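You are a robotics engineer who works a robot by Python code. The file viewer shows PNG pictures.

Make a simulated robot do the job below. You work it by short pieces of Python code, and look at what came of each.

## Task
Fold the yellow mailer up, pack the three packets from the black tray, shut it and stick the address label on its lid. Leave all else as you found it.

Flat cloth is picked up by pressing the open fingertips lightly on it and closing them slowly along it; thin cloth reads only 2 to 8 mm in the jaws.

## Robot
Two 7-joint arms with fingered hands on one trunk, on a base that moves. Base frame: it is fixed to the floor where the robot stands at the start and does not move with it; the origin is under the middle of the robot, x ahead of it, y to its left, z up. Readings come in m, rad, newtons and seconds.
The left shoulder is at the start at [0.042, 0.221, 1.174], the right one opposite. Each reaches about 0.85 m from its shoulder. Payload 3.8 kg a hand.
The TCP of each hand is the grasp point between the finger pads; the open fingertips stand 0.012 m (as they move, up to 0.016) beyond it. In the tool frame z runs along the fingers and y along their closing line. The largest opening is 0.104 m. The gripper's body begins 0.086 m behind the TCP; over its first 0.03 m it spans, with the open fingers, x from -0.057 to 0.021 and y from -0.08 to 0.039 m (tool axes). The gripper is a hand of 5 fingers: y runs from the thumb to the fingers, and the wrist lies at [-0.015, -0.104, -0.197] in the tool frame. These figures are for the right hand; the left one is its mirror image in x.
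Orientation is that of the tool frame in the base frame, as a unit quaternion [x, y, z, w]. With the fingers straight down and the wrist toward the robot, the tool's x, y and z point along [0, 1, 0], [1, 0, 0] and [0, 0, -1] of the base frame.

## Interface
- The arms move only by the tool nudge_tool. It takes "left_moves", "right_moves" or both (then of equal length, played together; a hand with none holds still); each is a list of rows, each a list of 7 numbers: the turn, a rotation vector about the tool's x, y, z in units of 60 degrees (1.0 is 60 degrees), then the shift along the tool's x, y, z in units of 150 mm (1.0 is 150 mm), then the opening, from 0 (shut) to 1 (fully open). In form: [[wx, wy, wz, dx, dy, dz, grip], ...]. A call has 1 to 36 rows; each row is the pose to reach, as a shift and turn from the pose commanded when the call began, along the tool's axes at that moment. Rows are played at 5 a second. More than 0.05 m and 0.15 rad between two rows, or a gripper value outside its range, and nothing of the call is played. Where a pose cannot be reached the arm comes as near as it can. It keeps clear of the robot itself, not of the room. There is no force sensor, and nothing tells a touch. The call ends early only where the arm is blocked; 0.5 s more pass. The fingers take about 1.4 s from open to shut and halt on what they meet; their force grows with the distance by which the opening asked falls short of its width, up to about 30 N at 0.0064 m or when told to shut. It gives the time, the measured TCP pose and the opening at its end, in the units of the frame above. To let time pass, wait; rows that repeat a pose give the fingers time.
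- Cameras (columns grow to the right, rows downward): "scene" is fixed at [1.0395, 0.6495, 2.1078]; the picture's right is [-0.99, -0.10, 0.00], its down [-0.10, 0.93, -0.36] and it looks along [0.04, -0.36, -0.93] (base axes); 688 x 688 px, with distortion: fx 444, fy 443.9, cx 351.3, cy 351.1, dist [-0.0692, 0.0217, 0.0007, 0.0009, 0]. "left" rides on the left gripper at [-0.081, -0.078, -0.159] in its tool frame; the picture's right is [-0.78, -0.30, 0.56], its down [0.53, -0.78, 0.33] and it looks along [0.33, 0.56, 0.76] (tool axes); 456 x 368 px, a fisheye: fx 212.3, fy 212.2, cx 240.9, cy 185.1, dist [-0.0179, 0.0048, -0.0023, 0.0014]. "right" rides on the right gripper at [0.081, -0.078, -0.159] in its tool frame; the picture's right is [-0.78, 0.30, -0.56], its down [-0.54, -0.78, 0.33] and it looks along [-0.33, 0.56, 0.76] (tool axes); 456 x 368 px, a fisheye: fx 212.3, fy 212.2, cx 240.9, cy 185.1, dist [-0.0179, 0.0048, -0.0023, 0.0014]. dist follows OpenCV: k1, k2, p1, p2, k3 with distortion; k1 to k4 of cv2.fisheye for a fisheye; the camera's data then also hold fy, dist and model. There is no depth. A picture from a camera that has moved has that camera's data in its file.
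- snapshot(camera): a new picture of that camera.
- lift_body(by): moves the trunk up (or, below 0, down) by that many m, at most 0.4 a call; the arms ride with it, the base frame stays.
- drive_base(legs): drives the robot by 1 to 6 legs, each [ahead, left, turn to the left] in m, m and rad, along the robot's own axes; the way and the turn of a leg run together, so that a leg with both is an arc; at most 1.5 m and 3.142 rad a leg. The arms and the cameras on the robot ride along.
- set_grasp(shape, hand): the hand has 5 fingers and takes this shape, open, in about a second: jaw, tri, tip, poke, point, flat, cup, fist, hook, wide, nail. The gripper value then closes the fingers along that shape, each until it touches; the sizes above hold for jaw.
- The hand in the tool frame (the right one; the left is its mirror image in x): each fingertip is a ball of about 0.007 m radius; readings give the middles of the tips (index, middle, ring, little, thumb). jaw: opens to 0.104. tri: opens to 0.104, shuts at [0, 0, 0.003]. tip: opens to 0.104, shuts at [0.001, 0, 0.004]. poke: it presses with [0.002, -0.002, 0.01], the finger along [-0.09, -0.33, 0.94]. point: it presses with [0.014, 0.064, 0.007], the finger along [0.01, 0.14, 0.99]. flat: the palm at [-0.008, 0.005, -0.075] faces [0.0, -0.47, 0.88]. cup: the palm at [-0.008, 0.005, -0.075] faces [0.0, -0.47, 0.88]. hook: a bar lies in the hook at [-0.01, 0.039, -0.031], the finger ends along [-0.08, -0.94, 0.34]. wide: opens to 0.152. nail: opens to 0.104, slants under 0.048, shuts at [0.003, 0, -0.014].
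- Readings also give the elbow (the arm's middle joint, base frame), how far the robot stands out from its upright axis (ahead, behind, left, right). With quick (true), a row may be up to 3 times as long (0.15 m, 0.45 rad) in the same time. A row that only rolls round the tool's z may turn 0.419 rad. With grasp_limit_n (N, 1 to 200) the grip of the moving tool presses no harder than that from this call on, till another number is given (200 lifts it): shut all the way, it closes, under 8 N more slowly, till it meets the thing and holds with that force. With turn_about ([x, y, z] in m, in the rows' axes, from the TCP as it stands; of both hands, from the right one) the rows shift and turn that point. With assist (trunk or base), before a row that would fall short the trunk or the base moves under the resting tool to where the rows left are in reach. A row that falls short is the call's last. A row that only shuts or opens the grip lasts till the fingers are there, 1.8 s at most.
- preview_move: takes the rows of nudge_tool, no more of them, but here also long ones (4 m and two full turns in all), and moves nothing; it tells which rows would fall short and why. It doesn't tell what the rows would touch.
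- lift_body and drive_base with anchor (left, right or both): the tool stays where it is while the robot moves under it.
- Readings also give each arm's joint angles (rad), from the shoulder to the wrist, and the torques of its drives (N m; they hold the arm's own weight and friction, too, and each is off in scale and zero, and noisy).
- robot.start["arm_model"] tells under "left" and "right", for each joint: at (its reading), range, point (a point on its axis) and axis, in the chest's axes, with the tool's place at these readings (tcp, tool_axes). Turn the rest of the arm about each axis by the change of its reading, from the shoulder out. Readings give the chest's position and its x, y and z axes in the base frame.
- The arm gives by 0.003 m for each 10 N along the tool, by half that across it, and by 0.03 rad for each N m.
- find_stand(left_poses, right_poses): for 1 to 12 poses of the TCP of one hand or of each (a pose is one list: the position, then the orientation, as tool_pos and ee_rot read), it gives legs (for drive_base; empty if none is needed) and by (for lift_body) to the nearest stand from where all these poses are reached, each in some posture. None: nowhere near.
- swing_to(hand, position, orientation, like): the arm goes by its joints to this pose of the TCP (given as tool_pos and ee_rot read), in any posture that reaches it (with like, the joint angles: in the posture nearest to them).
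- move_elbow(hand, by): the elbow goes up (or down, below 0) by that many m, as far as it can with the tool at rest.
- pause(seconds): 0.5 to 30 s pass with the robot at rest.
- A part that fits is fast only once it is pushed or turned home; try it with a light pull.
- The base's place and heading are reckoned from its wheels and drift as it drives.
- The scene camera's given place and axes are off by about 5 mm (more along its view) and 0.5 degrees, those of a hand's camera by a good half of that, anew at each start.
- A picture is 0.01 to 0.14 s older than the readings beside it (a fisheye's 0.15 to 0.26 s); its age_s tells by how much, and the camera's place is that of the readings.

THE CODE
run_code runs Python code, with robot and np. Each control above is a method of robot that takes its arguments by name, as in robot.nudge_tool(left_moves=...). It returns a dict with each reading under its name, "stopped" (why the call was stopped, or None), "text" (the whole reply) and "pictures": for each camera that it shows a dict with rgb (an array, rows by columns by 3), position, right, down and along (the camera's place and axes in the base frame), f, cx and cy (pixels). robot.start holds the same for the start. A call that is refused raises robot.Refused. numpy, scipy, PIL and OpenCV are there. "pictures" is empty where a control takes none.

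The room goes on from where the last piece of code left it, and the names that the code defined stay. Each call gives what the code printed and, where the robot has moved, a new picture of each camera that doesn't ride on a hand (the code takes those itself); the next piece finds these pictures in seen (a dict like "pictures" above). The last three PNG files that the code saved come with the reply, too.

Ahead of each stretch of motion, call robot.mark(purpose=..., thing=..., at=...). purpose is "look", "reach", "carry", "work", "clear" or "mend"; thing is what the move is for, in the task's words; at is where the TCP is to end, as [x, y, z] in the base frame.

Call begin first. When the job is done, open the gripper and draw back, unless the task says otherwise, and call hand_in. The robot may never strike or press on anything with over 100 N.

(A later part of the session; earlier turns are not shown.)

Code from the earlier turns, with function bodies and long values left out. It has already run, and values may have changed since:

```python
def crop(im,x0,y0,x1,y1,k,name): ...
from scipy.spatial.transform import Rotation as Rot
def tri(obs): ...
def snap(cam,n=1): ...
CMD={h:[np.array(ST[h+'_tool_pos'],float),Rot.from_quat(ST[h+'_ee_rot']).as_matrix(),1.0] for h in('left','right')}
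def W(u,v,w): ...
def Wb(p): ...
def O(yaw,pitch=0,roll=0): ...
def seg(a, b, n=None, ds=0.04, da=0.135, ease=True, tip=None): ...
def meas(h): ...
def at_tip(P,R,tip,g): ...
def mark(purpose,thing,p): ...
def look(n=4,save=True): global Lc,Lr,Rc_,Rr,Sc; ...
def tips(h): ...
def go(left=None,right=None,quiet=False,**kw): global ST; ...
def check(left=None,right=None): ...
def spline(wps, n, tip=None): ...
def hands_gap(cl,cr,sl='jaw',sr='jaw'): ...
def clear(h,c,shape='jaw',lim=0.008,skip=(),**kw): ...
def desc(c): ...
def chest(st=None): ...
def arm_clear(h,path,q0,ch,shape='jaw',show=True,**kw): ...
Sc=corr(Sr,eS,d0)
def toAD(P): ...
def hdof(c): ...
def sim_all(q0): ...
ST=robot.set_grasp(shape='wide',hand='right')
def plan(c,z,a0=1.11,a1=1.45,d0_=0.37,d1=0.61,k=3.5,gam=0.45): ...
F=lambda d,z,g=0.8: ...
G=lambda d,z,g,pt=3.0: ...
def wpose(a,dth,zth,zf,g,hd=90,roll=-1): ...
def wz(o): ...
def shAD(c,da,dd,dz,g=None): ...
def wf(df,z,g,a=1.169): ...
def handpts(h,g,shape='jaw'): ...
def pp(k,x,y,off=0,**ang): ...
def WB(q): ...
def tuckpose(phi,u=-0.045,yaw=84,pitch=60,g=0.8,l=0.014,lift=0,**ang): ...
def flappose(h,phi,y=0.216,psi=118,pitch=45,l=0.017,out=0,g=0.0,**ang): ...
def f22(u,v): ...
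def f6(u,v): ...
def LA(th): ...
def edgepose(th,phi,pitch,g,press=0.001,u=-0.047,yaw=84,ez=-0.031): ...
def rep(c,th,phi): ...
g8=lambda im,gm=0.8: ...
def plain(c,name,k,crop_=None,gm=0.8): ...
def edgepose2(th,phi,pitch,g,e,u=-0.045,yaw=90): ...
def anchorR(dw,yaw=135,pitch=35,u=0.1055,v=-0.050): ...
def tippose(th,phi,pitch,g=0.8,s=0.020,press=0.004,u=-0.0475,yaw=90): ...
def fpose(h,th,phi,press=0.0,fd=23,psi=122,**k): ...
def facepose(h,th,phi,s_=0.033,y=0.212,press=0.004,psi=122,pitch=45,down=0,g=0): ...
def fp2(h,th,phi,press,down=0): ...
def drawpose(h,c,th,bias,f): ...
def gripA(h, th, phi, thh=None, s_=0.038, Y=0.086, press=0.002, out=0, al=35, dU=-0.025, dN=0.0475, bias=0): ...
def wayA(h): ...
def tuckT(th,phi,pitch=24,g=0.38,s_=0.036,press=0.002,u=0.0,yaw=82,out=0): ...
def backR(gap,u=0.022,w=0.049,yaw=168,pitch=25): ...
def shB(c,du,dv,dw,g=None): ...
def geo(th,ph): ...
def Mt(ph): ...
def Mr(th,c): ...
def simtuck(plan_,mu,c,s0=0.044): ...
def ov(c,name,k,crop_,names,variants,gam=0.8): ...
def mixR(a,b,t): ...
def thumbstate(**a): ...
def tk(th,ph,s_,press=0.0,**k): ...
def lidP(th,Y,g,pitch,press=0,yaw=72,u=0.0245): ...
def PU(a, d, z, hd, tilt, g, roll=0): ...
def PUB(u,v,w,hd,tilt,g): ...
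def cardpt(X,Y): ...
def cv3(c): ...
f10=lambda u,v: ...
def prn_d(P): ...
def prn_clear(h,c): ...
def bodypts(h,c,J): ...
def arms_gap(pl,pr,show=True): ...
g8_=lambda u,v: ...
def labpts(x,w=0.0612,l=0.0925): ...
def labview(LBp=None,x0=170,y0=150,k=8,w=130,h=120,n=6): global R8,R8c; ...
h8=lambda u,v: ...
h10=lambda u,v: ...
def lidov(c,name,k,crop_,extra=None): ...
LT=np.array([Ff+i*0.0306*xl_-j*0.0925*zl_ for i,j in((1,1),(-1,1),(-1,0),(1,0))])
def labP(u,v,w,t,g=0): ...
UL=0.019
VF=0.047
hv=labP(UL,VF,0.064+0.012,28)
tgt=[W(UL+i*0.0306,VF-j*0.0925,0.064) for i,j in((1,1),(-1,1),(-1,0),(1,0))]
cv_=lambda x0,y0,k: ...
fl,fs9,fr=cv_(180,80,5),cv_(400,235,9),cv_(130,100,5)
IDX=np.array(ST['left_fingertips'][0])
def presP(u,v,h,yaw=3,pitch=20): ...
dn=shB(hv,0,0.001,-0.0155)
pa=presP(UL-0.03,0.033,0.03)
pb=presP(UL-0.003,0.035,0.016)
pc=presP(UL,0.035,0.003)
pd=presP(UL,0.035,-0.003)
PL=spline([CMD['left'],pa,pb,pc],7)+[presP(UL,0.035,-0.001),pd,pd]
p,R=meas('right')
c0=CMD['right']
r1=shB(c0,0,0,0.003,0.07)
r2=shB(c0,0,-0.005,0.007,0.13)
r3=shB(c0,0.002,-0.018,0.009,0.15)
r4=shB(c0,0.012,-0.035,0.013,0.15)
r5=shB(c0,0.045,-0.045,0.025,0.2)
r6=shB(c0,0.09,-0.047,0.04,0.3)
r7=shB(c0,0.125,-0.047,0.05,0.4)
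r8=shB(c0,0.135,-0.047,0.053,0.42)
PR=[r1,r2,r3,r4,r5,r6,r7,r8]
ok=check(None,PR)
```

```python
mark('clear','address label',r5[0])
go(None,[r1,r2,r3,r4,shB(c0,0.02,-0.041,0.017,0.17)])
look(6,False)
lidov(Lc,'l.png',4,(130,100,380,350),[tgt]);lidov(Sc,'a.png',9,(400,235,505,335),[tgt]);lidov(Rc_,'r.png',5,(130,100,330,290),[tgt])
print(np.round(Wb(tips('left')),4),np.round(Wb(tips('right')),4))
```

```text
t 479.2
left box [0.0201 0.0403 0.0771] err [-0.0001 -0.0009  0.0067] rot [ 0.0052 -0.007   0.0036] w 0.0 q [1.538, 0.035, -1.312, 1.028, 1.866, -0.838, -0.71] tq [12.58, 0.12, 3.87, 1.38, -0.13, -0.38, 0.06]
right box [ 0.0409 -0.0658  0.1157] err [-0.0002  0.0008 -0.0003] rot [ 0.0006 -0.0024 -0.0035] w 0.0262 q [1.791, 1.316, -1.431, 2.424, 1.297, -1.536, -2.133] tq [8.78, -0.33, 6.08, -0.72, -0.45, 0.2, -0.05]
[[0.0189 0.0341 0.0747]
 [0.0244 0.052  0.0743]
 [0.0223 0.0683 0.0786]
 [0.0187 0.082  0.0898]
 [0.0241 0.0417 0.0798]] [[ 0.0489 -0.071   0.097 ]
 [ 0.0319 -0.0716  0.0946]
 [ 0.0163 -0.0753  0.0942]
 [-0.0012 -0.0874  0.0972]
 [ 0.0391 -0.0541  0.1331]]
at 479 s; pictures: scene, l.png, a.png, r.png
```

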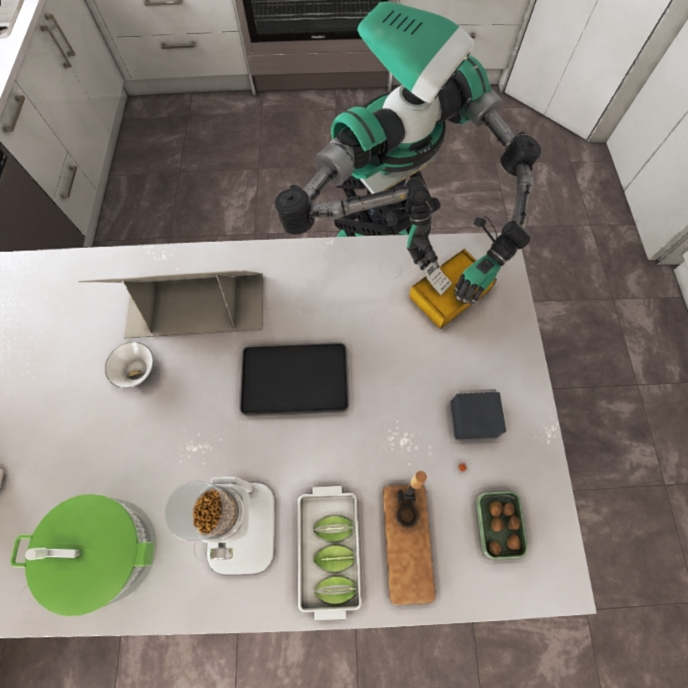

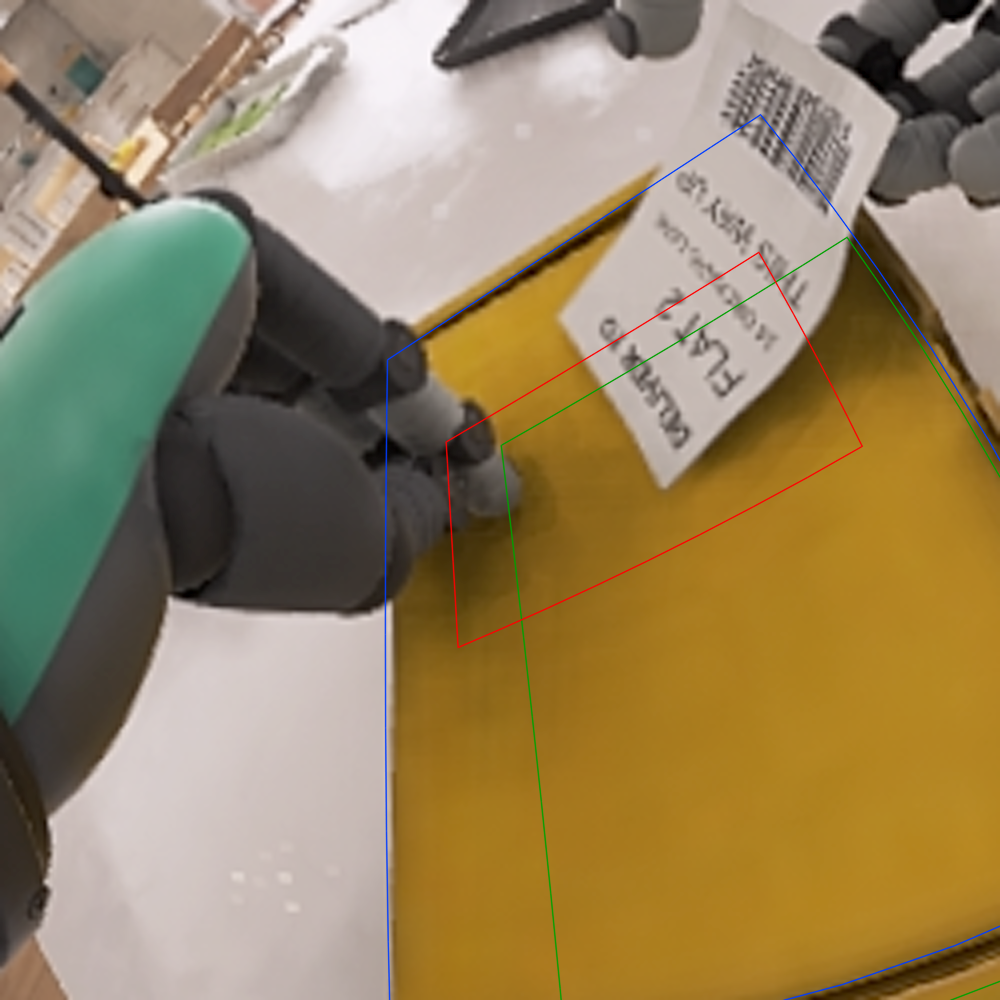

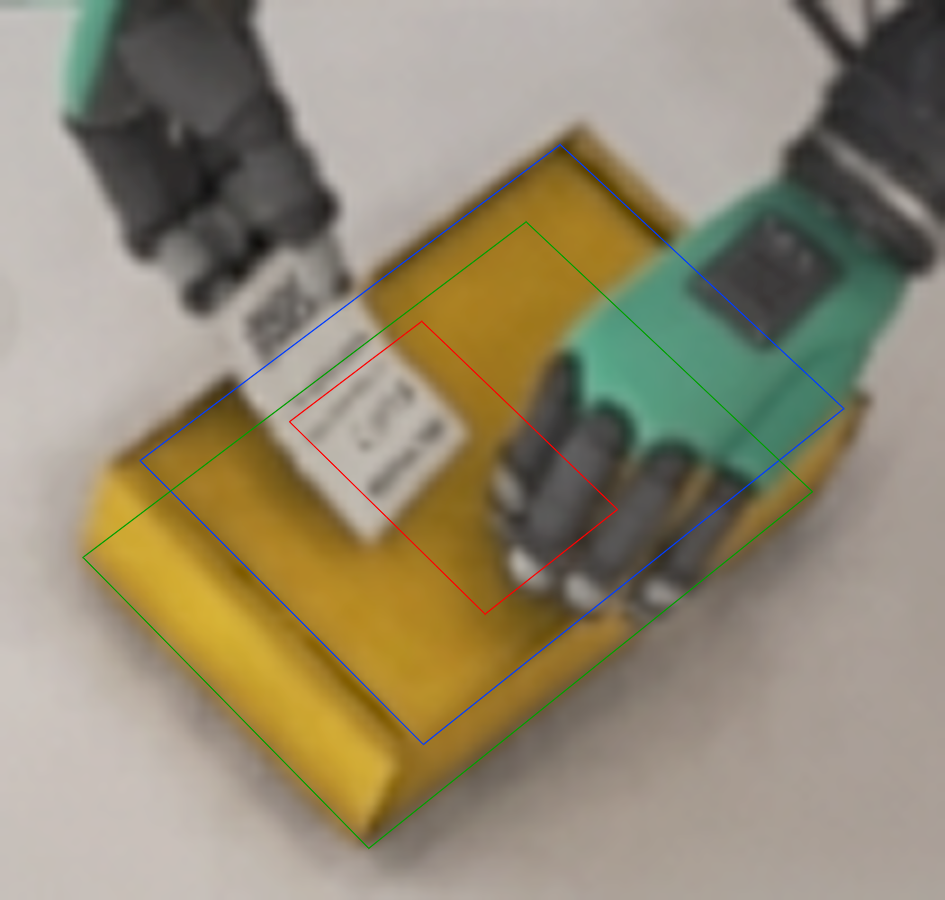

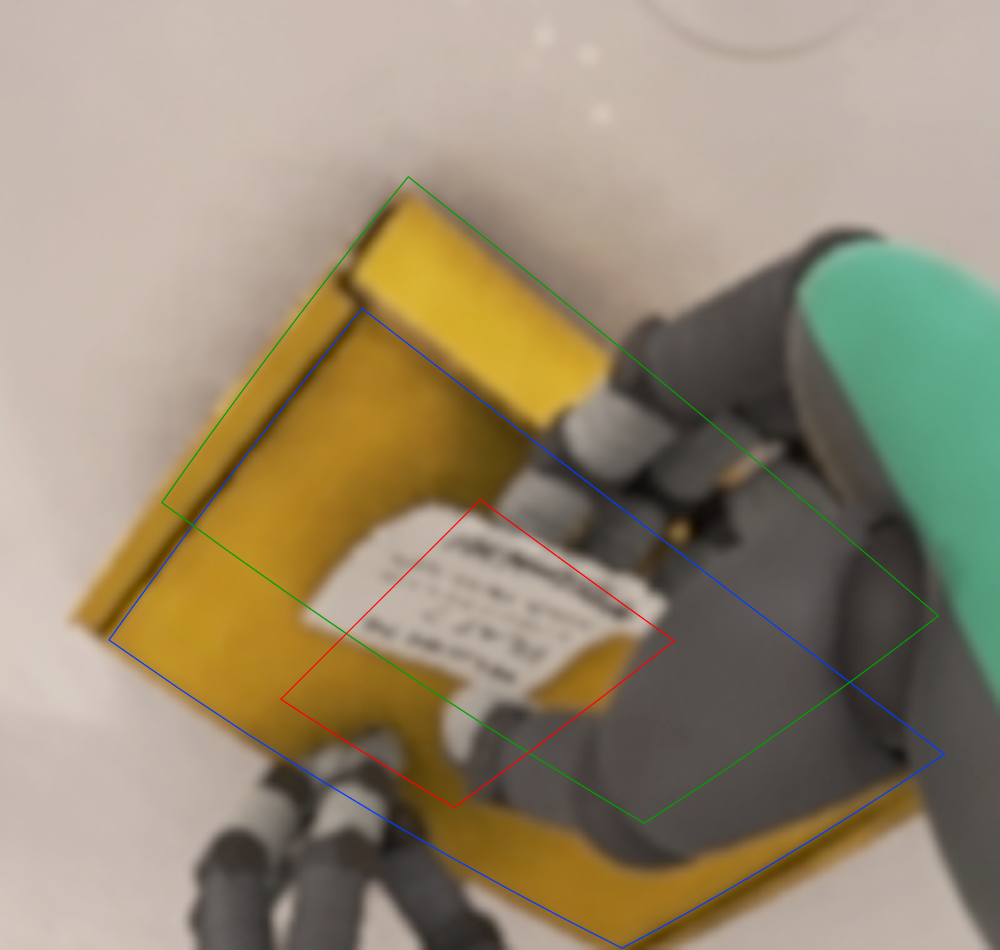

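```python
look(8,False)
fl4=cv_(130,100,4)
for nm,ob in(('far-left',[(Lc,fl4(665,490)),(Sc,fs9(468,432))]),('far-right',[(Lc,fl4(558,318)),(Sc,fs9(368,545)),(Rc_,fr(303,622))]),('near-left',[(Lc,fl4(897,115)),(Rc_,fr(668,598))]),('near-right',[(Lc,fl4(730,5)),(Rc_,fr(437,502))])):
    P_,e=tri(ob);p,R=meas('right');print(nm,np.round(Wb(P_),4),np.round((P_-p)@R,4),np.round(e,1))
print(ST['right_fingertips'])
g_=lambda im:(255*(im/255.)**0.8).astype(np.uint8)
crop(g_(Lr['rgb']),250,70,400,240,6,'l.png');crop(g_(Rr['rgb']),175,165,285,260,9,'r.png')
```

```text
far-left [ 0.0045 -0.0057  0.0609] [-0.0406  0.0186  0.0771] [0.1 0. ]
far-right [0.063  0.0071 0.0706] [0.0188 0.0095 0.086 ] [2.  0.7 2.5]
near-left [ 0.0184 -0.0787  0.1014] [-0.0239  0.0164 -0.0058] [3.8 2.8]
near-right [ 0.0685 -0.0701  0.1113] [ 0.027   0.0083 -0.0011] [1. 1.]
[[0.0061, 0.0197, 0.004], [-0.0111, 0.0205, 0.004], [-0.0267, 0.0211, 0.0004], [-0.044, 0.0223, -0.0123], [0.0, -0.0209, 0.0027]]
at 479 s; pictures: l.png, r.png
```

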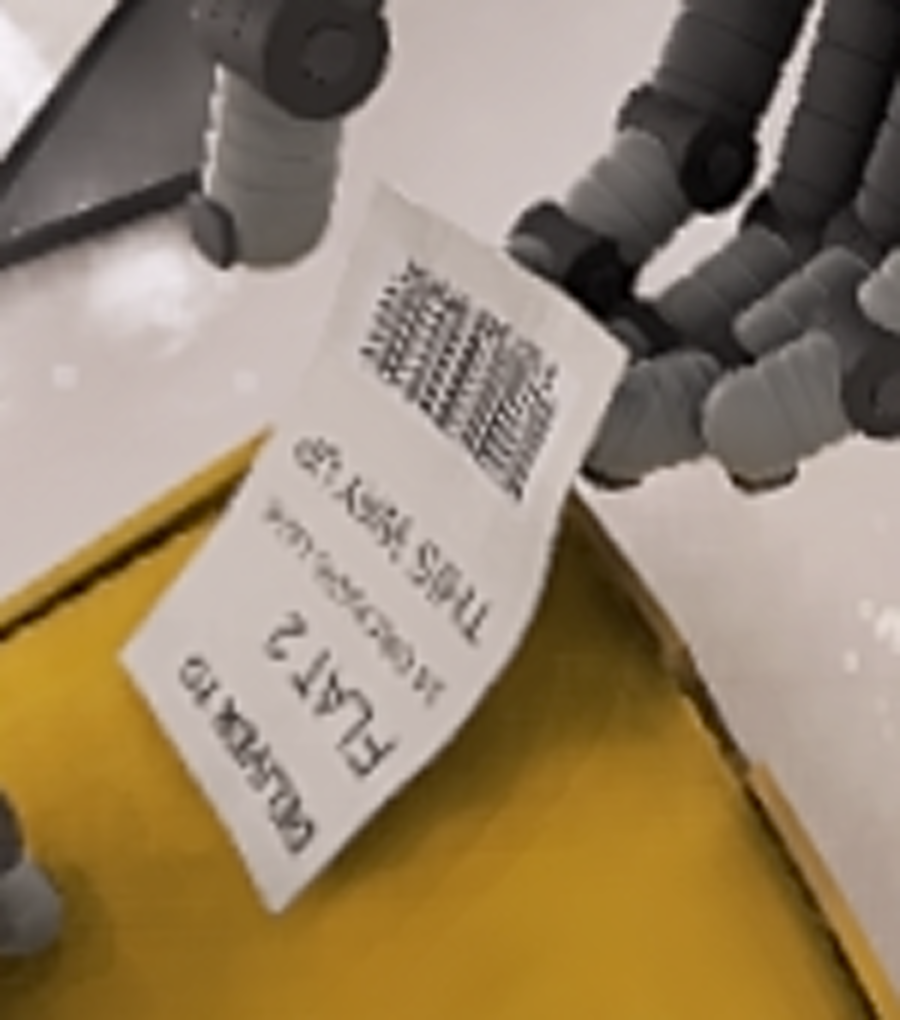

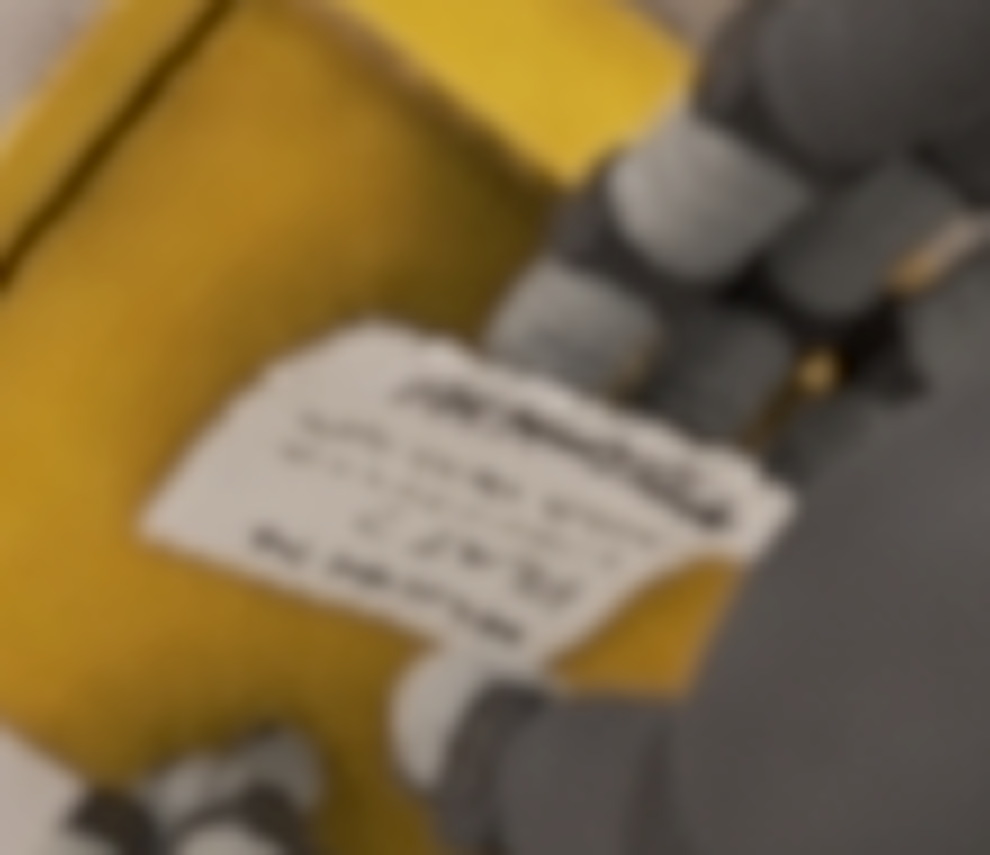

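```python
c0=CMD['right'];cg=shB(c0,0,0,0.002,0.0)
lq=presP(UL-0.04,0.035,0.032)
PL=spline([CMD['left'],presP(UL-0.003,0.035,0.016),lq],4)
PR=[shB(c0,0,0,0.001,0.1),shB(c0,0,0,0.002,0.03),cg,cg,cg]
mark('mend','address label',cg[0])
go(PL,PR)
look(8,False)
lidov(Lc,'l.png',4,(130,80,380,330),[tgt]);lidov(Sc,'a.png',9,(400,235,505,335),[tgt]);lidov(Rc_,'r.png',5,(130,100,330,290),[tgt])
print(ST['right_fingertips'],ST['left_fingertips'])
```

```text
t 481.6
left box [-0.0196  0.0402  0.1053] err [ 0.0001 -0.001  -0.0001] rot [-0.0008  0.0015  0.0034] w 0.0 q [1.581, 0.169, -1.3, 1.169, 1.894, -0.885, -0.66] tq [16.37, -1.08, 7.68, 2.06, 0.48, 0.73, 0.03]
right box [ 0.0411 -0.0655  0.1182] err [-0.      0.0012  0.0002] rot [ 0.0001 -0.0034 -0.0019] w 0.0028 q [1.796, 1.316, -1.424, 2.424, 1.306, -1.541, -2.133] tq [9.05, -0.85, 6.39, -1.34, -0.47, 0.17, -0.01]
[[0.0056, 0.0054, 0.0033], [-0.0111, 0.0176, 0.0044], [-0.0271, 0.0057, 0.0002], [-0.0425, 0.008, -0.013], [-0.0002, -0.0046, 0.0017]] [[-0.0061, -0.0023, 0.0017], [0.0112, 0.0052, 0.0046], [0.0279, 0.004, 0.0], [0.0418, 0.0052, -0.0114], [0.0012, 0.0047, -0.0011]]
at 482 s; pictures: scene, l.png, a.png, r.png
```

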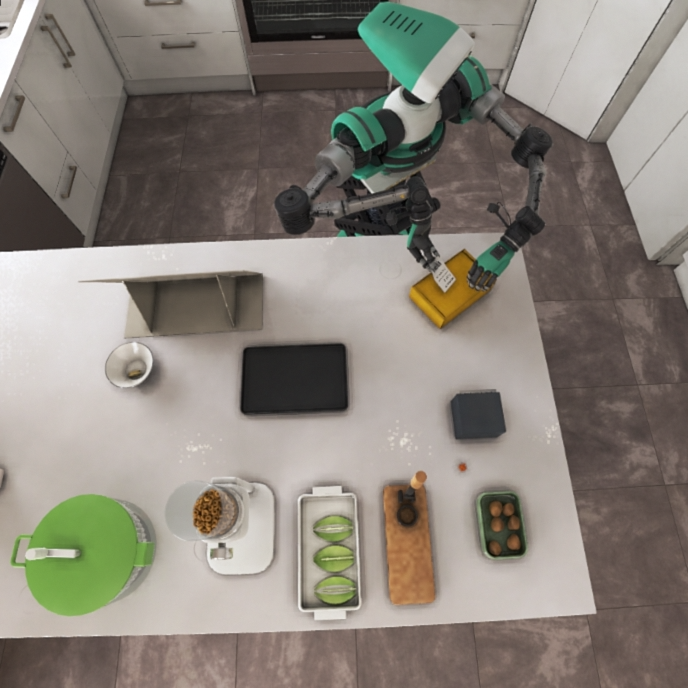

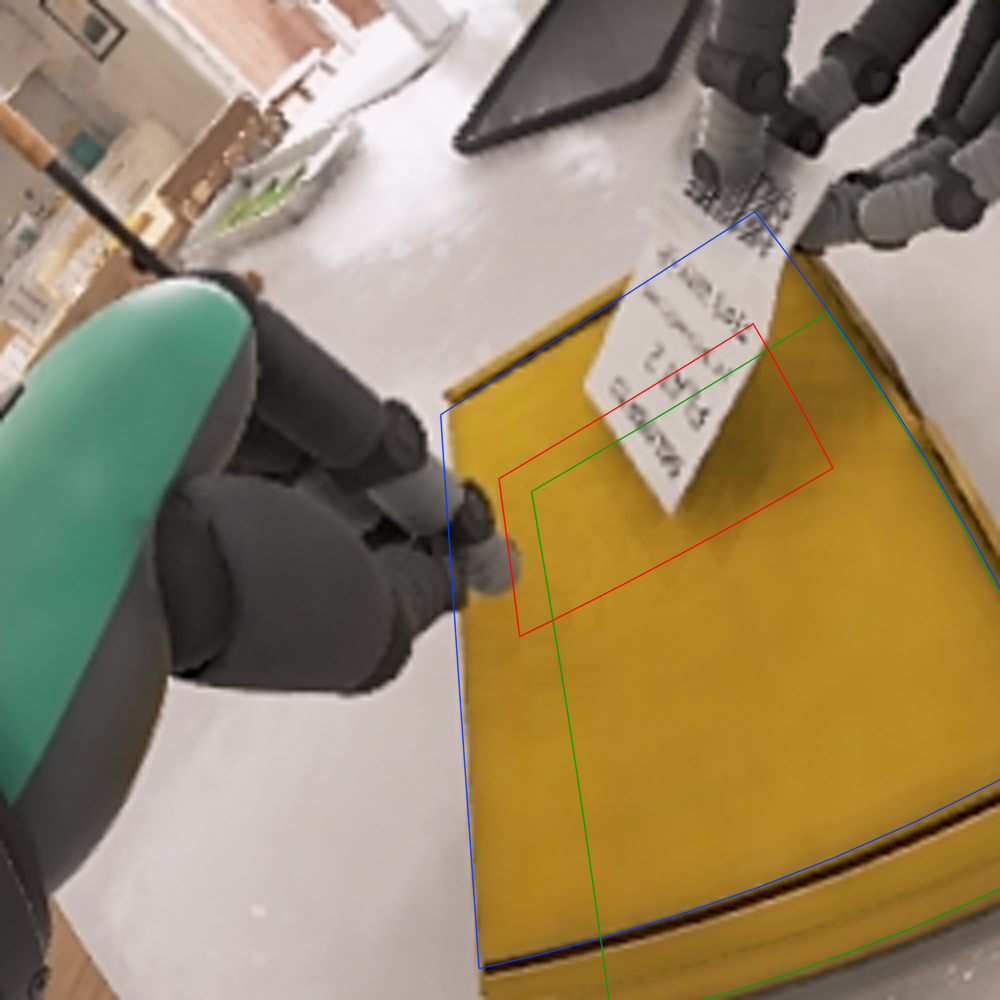

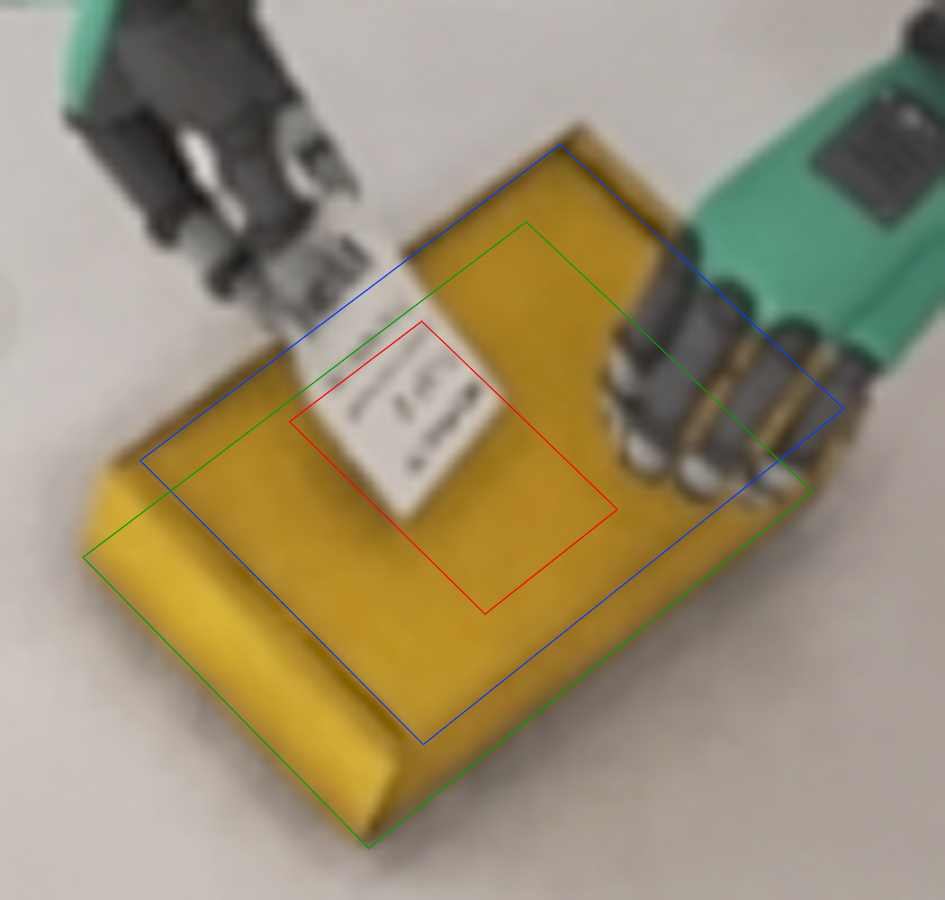

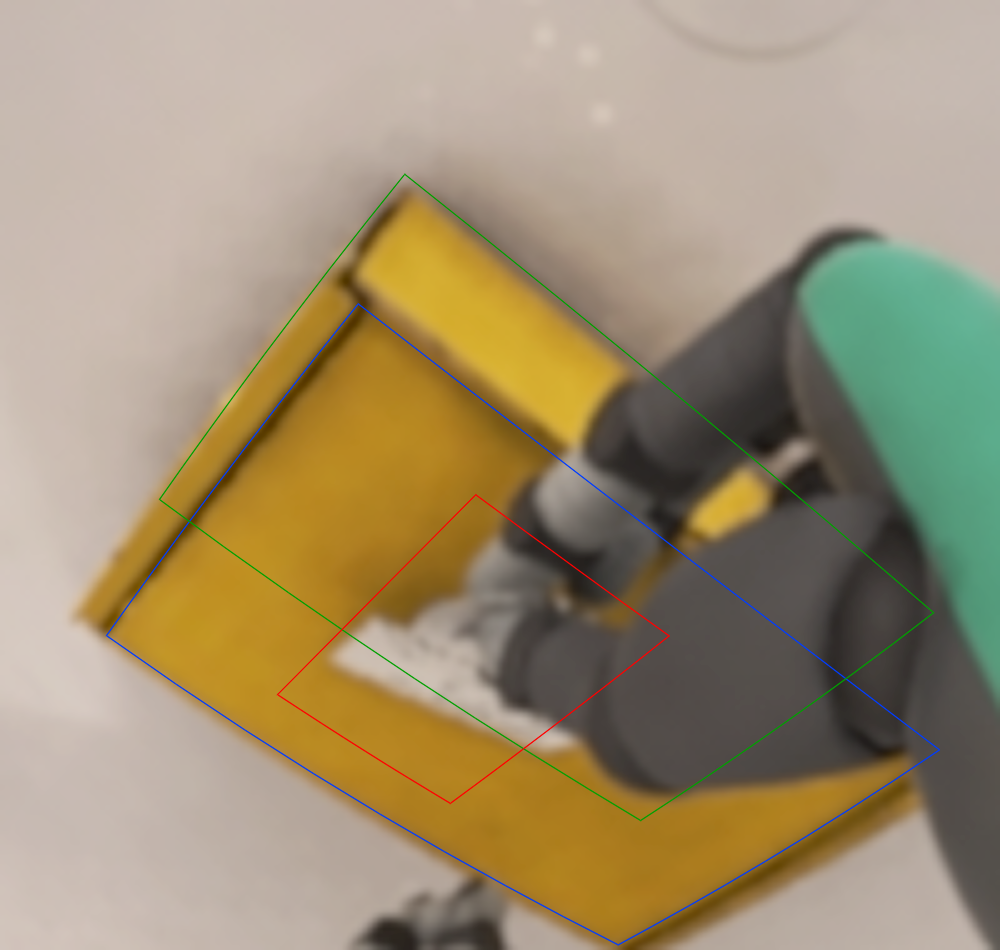

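```python
fl4=cv_(130,80,4);p,R=meas('right');CN={}
for nm,ob in(('far-left',[(Lc,fl4(670,517)),(Sc,fs9(511,400)),(Rc_,fr(545,751))]),('far-right',[(Lc,fl4(583,388)),(Sc,fs9(405,522)),(Rc_,fr(327,660))]),('near-left',[(Lc,fl4(824,190)),(Sc,fs9(358,198))])):
    P_,e=tri(ob);CN[nm]=P_;print(nm,np.round(Wb(P_),4),np.round((P_-p)@R,4),np.round(e,1))
print(np.linalg.norm(CN['far-left']-CN['far-right']),np.linalg.norm(CN['far-left']-CN['near-left']))
crop(g_(Lr['rgb']),265,85,375,215,8,'l.png');crop(g_(Rr['rgb']),175,175,285,265,9,'r.png');S9=snap('scene',8);crop(g_(S9['rgb']),415,245,465,300,16,'a.png')
```

```text
far-left [-0.0083 -0.003   0.0748] [-0.0524  0.0061  0.0738] [2.5 0.6 1.5]
far-right [0.0516 0.0091 0.0767] [0.0076 0.0045 0.0855] [1.9 0.5 2. ]
near-left [ 0.0055 -0.0742  0.1211] [-0.0354 -0.002  -0.0101] [0.8 0.2]
0.061136802053659095 0.0859587496995399
at 482 s; pictures: l.png, r.png, a.png
```

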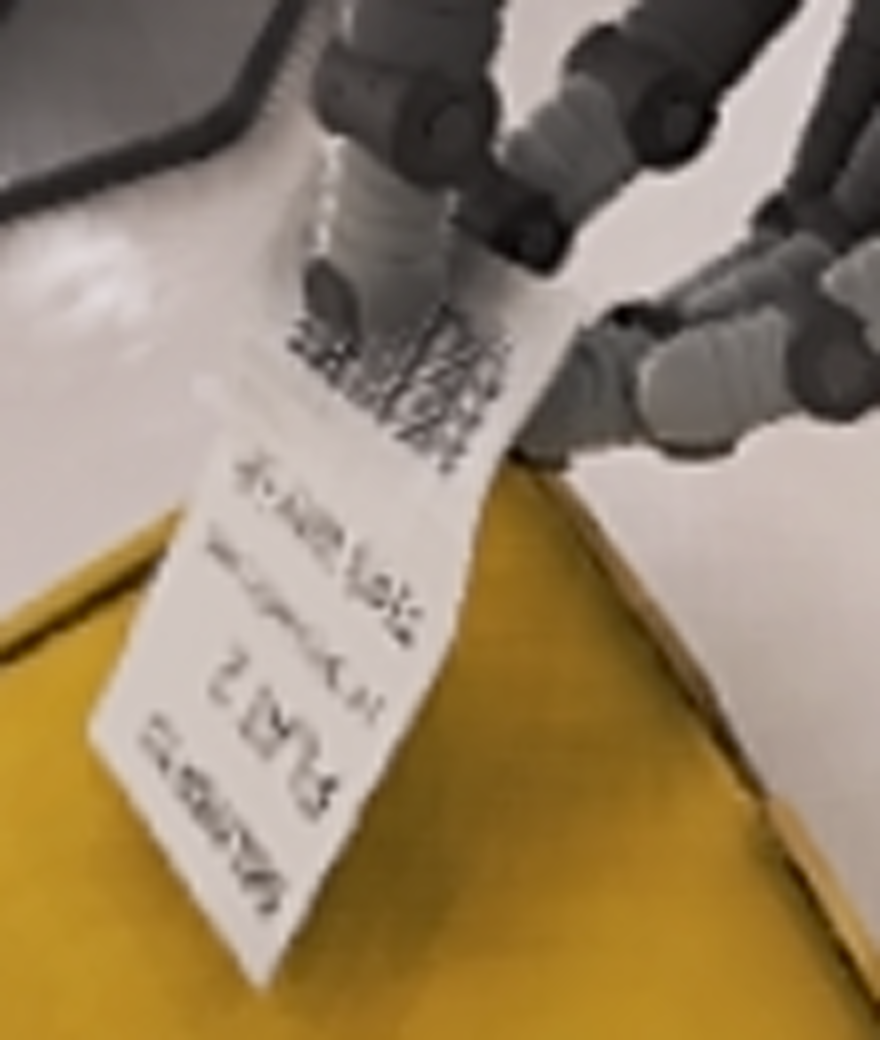

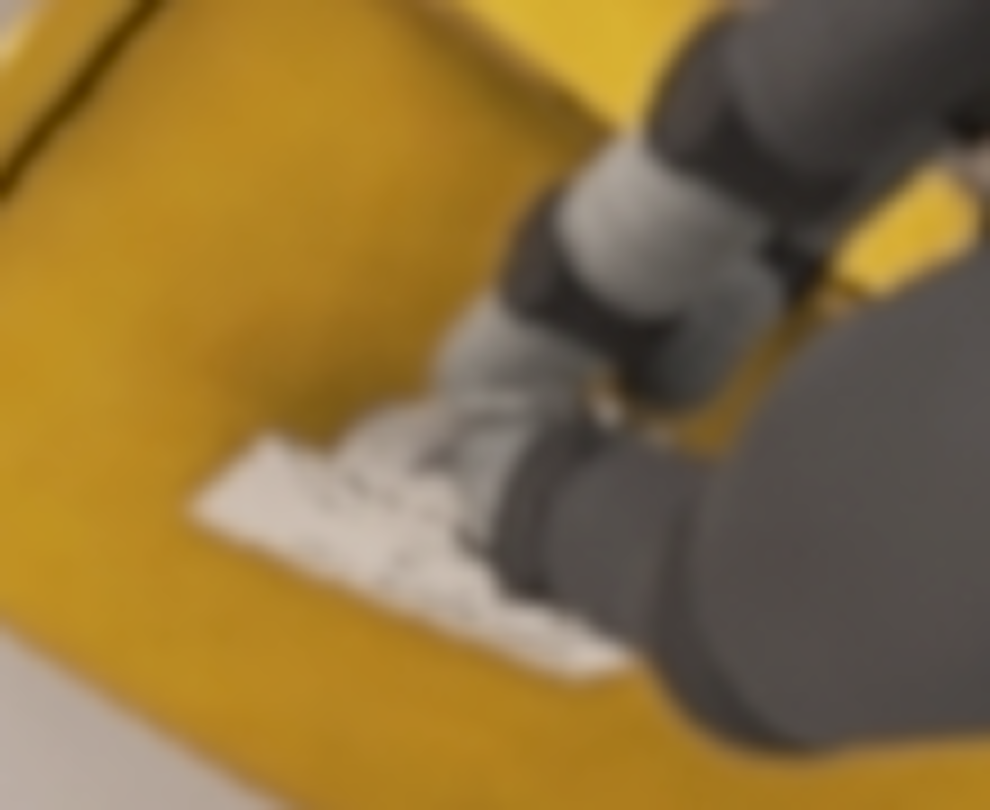

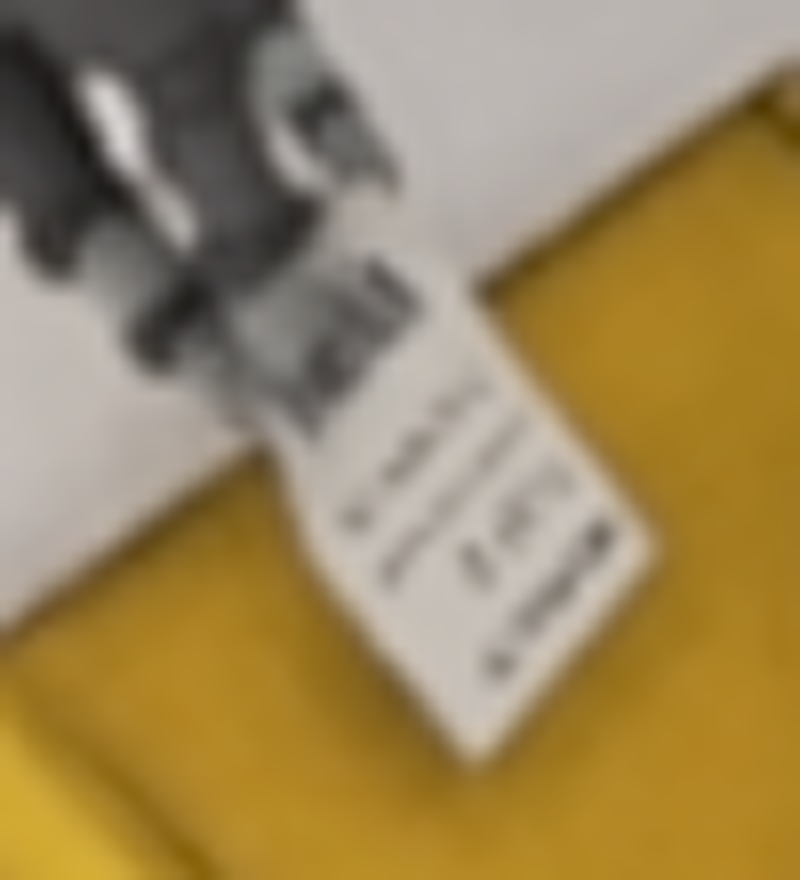

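```python
c0=CMD['right'];p,R=meas('right')
Fm=(CN['far-left']+CN['far-right'])/2;ed=Wb(CN['far-right'])-Wb(CN['far-left']);ang=np.arctan2(ed[1],ed[0]);print(np.degrees(ang))
Ft=(Fm-p)@R
Rn=Rot.from_rotvec([0,0,-ang]).as_matrix()@c0[1]
hv2=at_tip(W(UL,0.0445,0.073),Rn,Ft,0)
mid=[(c0[0]+hv2[0])/2+[0,0,0.006],mixR(c0,hv2,0.5),0]
PR=spline([c0,mid,hv2],6)
print(desc(hv2),clear('right',shB(hv2,0,0,-0.014),lim=0.02),arms_gap([CMD['left']],PR));arm_clear('right',PR,ST['right_joint angles'],chest())
if check(None,PR):
    mark('mend','address label',hv2[0])
    go(None,PR)
    look(8,False)
    lidov(Lc,'l.png',4,(130,80,380,330),[tgt]);lidov(Sc,'a.png',9,(400,235,505,335),[tgt]);lidov(Rc_,'r.png',5,(130,100,330,290),[tgt])
    print(ST['right_fingertips'],np.round(Wb(tips('right')),4))
```

```text
11.469825252747494
(array([ 0.0248, -0.0265,  0.1154]), 'yaw -100 pitch -63 g 0.00') ['middle-front(in) 12', 'ring-front(in) 17', 'middle-lid(out) 12', 'ring-lid(out) 17', 'middle-tuck(out) 12', 'ring-tuck(out) 17'] ['index-ring 87', 'index-ring 77', 'index-ring 67', 'index-ring 57', 'index-ring 48', 'index-ring 44']
{'arm-table': '187 elbow@0', 'arm-card': '137 elbow@0', 'hand-card': '380 cam@0', 'arm-box': '181 wrist@5', 'hand-box': '26 middle@5'} Jmargin 0.10 J4@0 err 0.0000 elbow end [1.19 0.13 1.15] q [ 1.79  1.08 -1.46  2.25  1.23 -1.64 -1.89]
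t 483.3
left box [-0.0194  0.0406  0.1054] err [ 0.0003 -0.0006  0.    ] rot [-0.0008  0.0015  0.0034] w 0.0 q [1.592, 0.173, -1.299, 1.176, 1.892, -0.888, -0.649] tq [15.83, -0.19, 7.59, 1.45, 0.58, 0.76, -0.08]
right box [ 0.0255 -0.0266  0.1152] err [ 0.0008 -0.0001 -0.0002] rot [-0.0015  0.0004 -0.0001] w 0.0027 q [1.843, 1.077, -1.496, 2.25, 1.262, -1.63, -1.89] tq [10.84, -0.16, 6.75, -1.03, -0.48, 0.17, -0.1]
[[0.0056, 0.0054, 0.0033], [-0.0111, 0.0176, 0.0044], [-0.0271, 0.0057, 0.0002], [-0.0425, 0.008, -0.013], [-0.0002, -0.0046, 0.0017]] [[ 0.0317 -0.0272  0.1094]
 [ 0.0155 -0.0288  0.0966]
 [-0.001  -0.0242  0.1075]
 [-0.0187 -0.0339  0.11  ]
 [ 0.0257 -0.023   0.1185]]
at 483 s; pictures: scene, l.png, a.png, r.png
```

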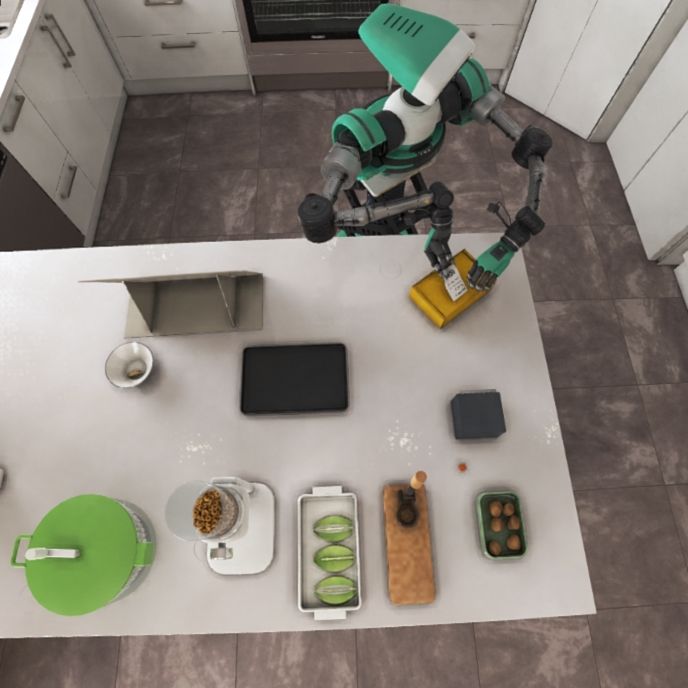

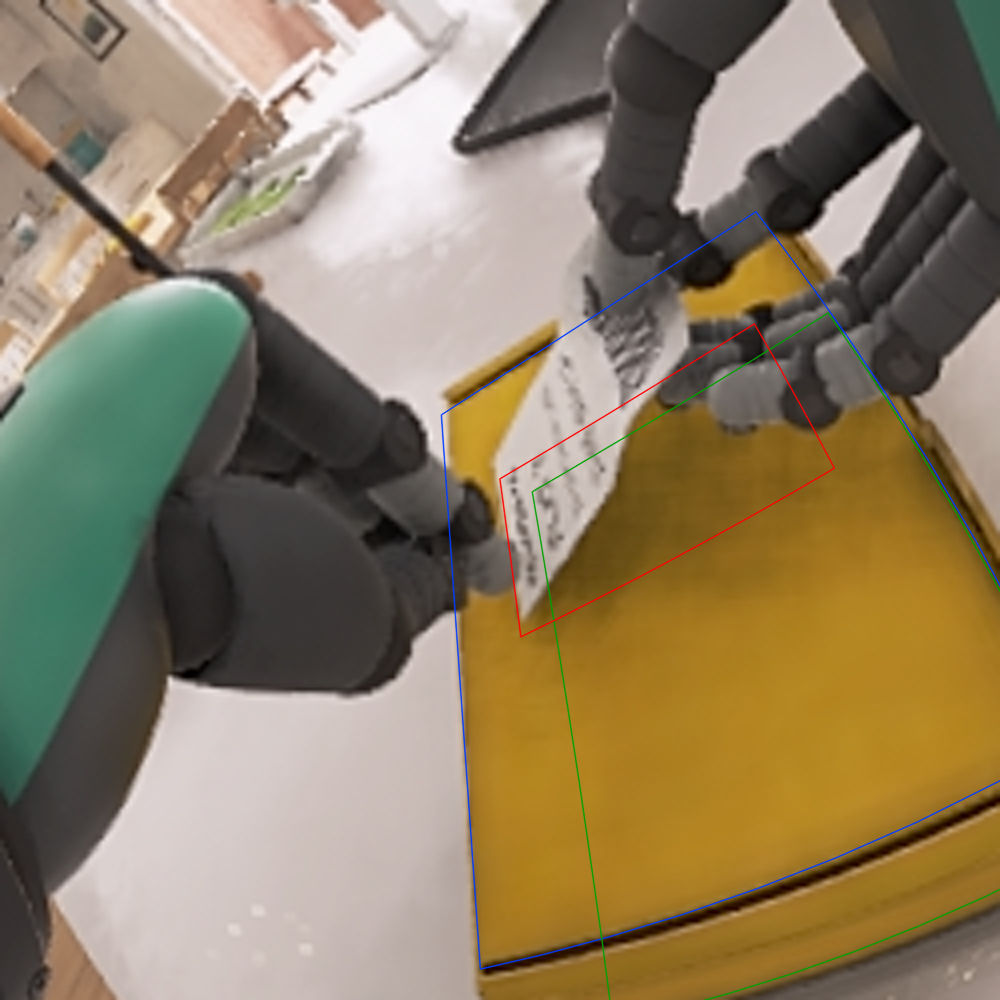

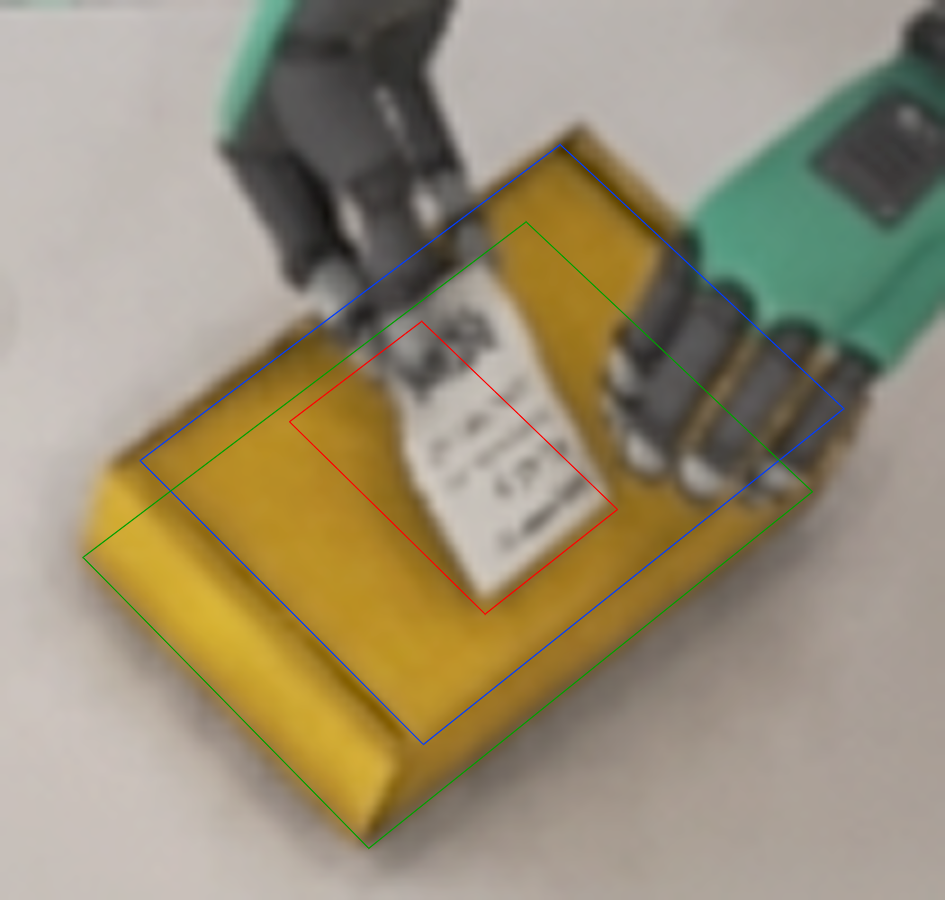

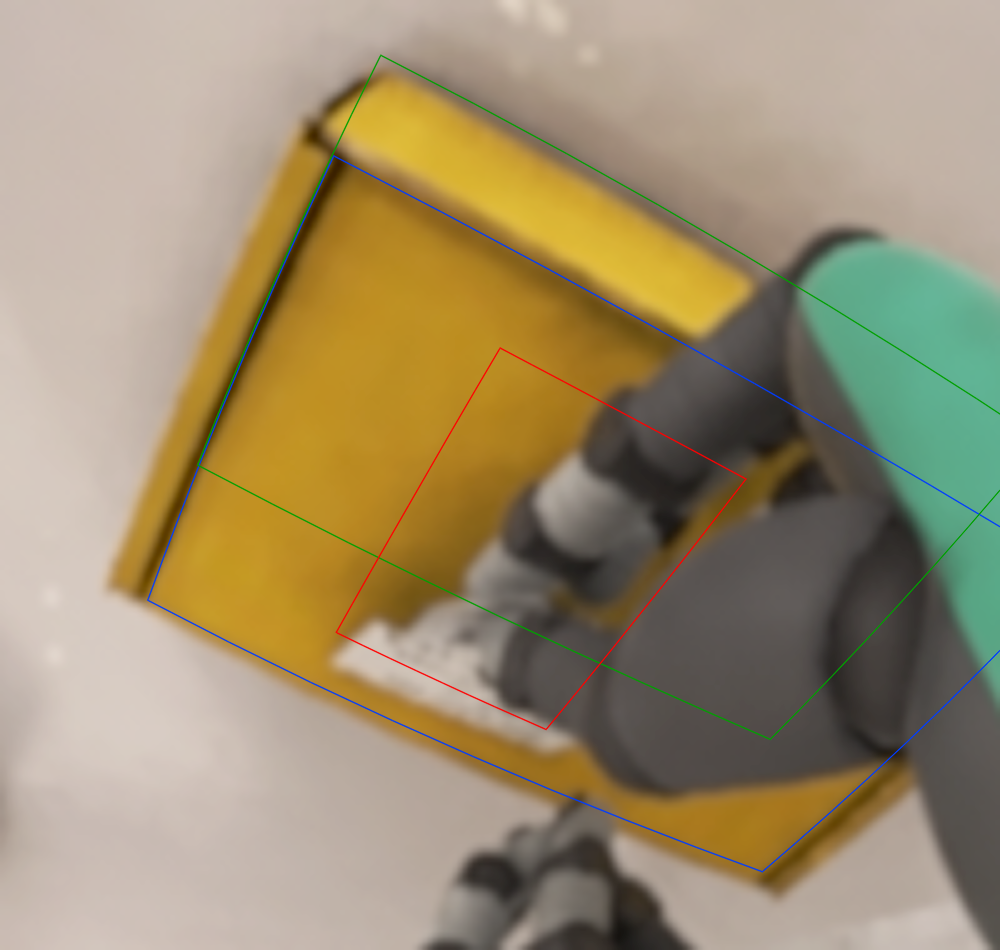

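```python
LF=np.array(ST['left_fingertips']);IDX=LF[0]
def presQ(u,v,h,yaw=3,pitch=22,roll=5): return at_tip(W(u,v,0.067+0.007+h),O(yaw,pitch,roll),IDX,0)
for rl in(5,-5):
    c=presQ(UL,0.03,0,roll=rl);print(rl,np.round(Wb(c[0]+LF@c[1].T),4).tolist())
dn=shB(hv2,0,0.001,-0.017)
print(clear('right',dn,lim=0.02))
```

```text
5 [[0.019, 0.03, 0.074], [0.0261, 0.0476, 0.0756], [0.0224, 0.0638, 0.0809], [0.0186, 0.0765, 0.0931], [0.0241, 0.0371, 0.0798]]
-5 [[0.019, 0.03, 0.074], [0.0261, 0.0476, 0.0726], [0.0224, 0.0644, 0.075], [0.0185, 0.0791, 0.0847], [0.024, 0.038, 0.0786]]
['middle-front(in) 9', 'ring-front(in) 14', 'middle-lid(out) 9', 'ring-lid(out) 14', 'middle-tuck(out) 9', 'ring-tuck(out) 14']
at 483 s; pictures: none, as the robot has not moved
```

```python
pb=presQ(UL-0.004,0.031,0.02);pc=presQ(UL,0.030,0.004);pd=presQ(UL,0.030,-0.0045)
PL=spline([CMD['left'],pb,pc],6)+[presQ(UL,0.030,-0.002),pd,pd]
PR=seg(CMD['right'],dn,4)
print(arms_gap(PL,PR))
if check(PL,PR):
    mark('work','address label',pd[0])
    go(PL,PR)
    look(8,False)
    lidov(Lc,'l.png',6,(180,120,350,290),[tgt]);lidov(Sc,'a.png',9,(400,235,505,335),[tgt]);lidov(Rc_,'r.png',7,(170,160,310,290),[tgt])
    print(np.round(Wb(tips('left')),4),ST['left_fingertips'],ST['right_fingertips'])
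```

```text
['index-ring 42', 'index-ring 41', 'index-middle 39', 'index-thumb 36', 'index-thumb 33', 'index-thumb 33', 'index-thumb 32', 'index-thumb 31', 'index-thumb 31']
t 485.2
left box [0.0215 0.0351 0.0753] err [ 0.0013 -0.0008  0.0028] rot [-0.     -0.002  -0.0007] w 0.0 q [1.527, 0.089, -1.335, 1.141, 1.813, -0.757, -0.702] tq [12.49, -0.56, 5.07, 1.68, -0.1, -0.04, -0.16]
right box [ 0.0252 -0.0253  0.0998] err [0.0004 0.0002 0.0014] rot [-0.0044  0.0025  0.003 ] w 0.0029 q [1.799, 1.079, -1.524, 2.255, 1.211, -1.597, -1.878] tq [11.59, -0.44, 6.66, -0.1, -0.2, 0.07, -0.04]
[[0.0203 0.0292 0.0723]
 [0.0275 0.0468 0.074 ]
 [0.0238 0.0629 0.0792]
 [0.0199 0.0757 0.0914]
 [0.0254 0.0363 0.0782]] [[-0.0061, -0.0023, 0.0017], [0.0112, 0.0052, 0.0046], [0.0279, 0.004, 0.0], [0.0418, 0.0052, -0.0114], [0.0012, 0.0047, -0.0011]] [[0.0056, 0.0054, 0.0033], [-0.011, 0.0155, 0.0023], [-0.0271, 0.0057, 0.0002], [-0.0425, 0.008, -0.013], [-0.0001, -0.0041, 0.0017]]
at 485 s; pictures: scene, l.png, a.png, r.png
```

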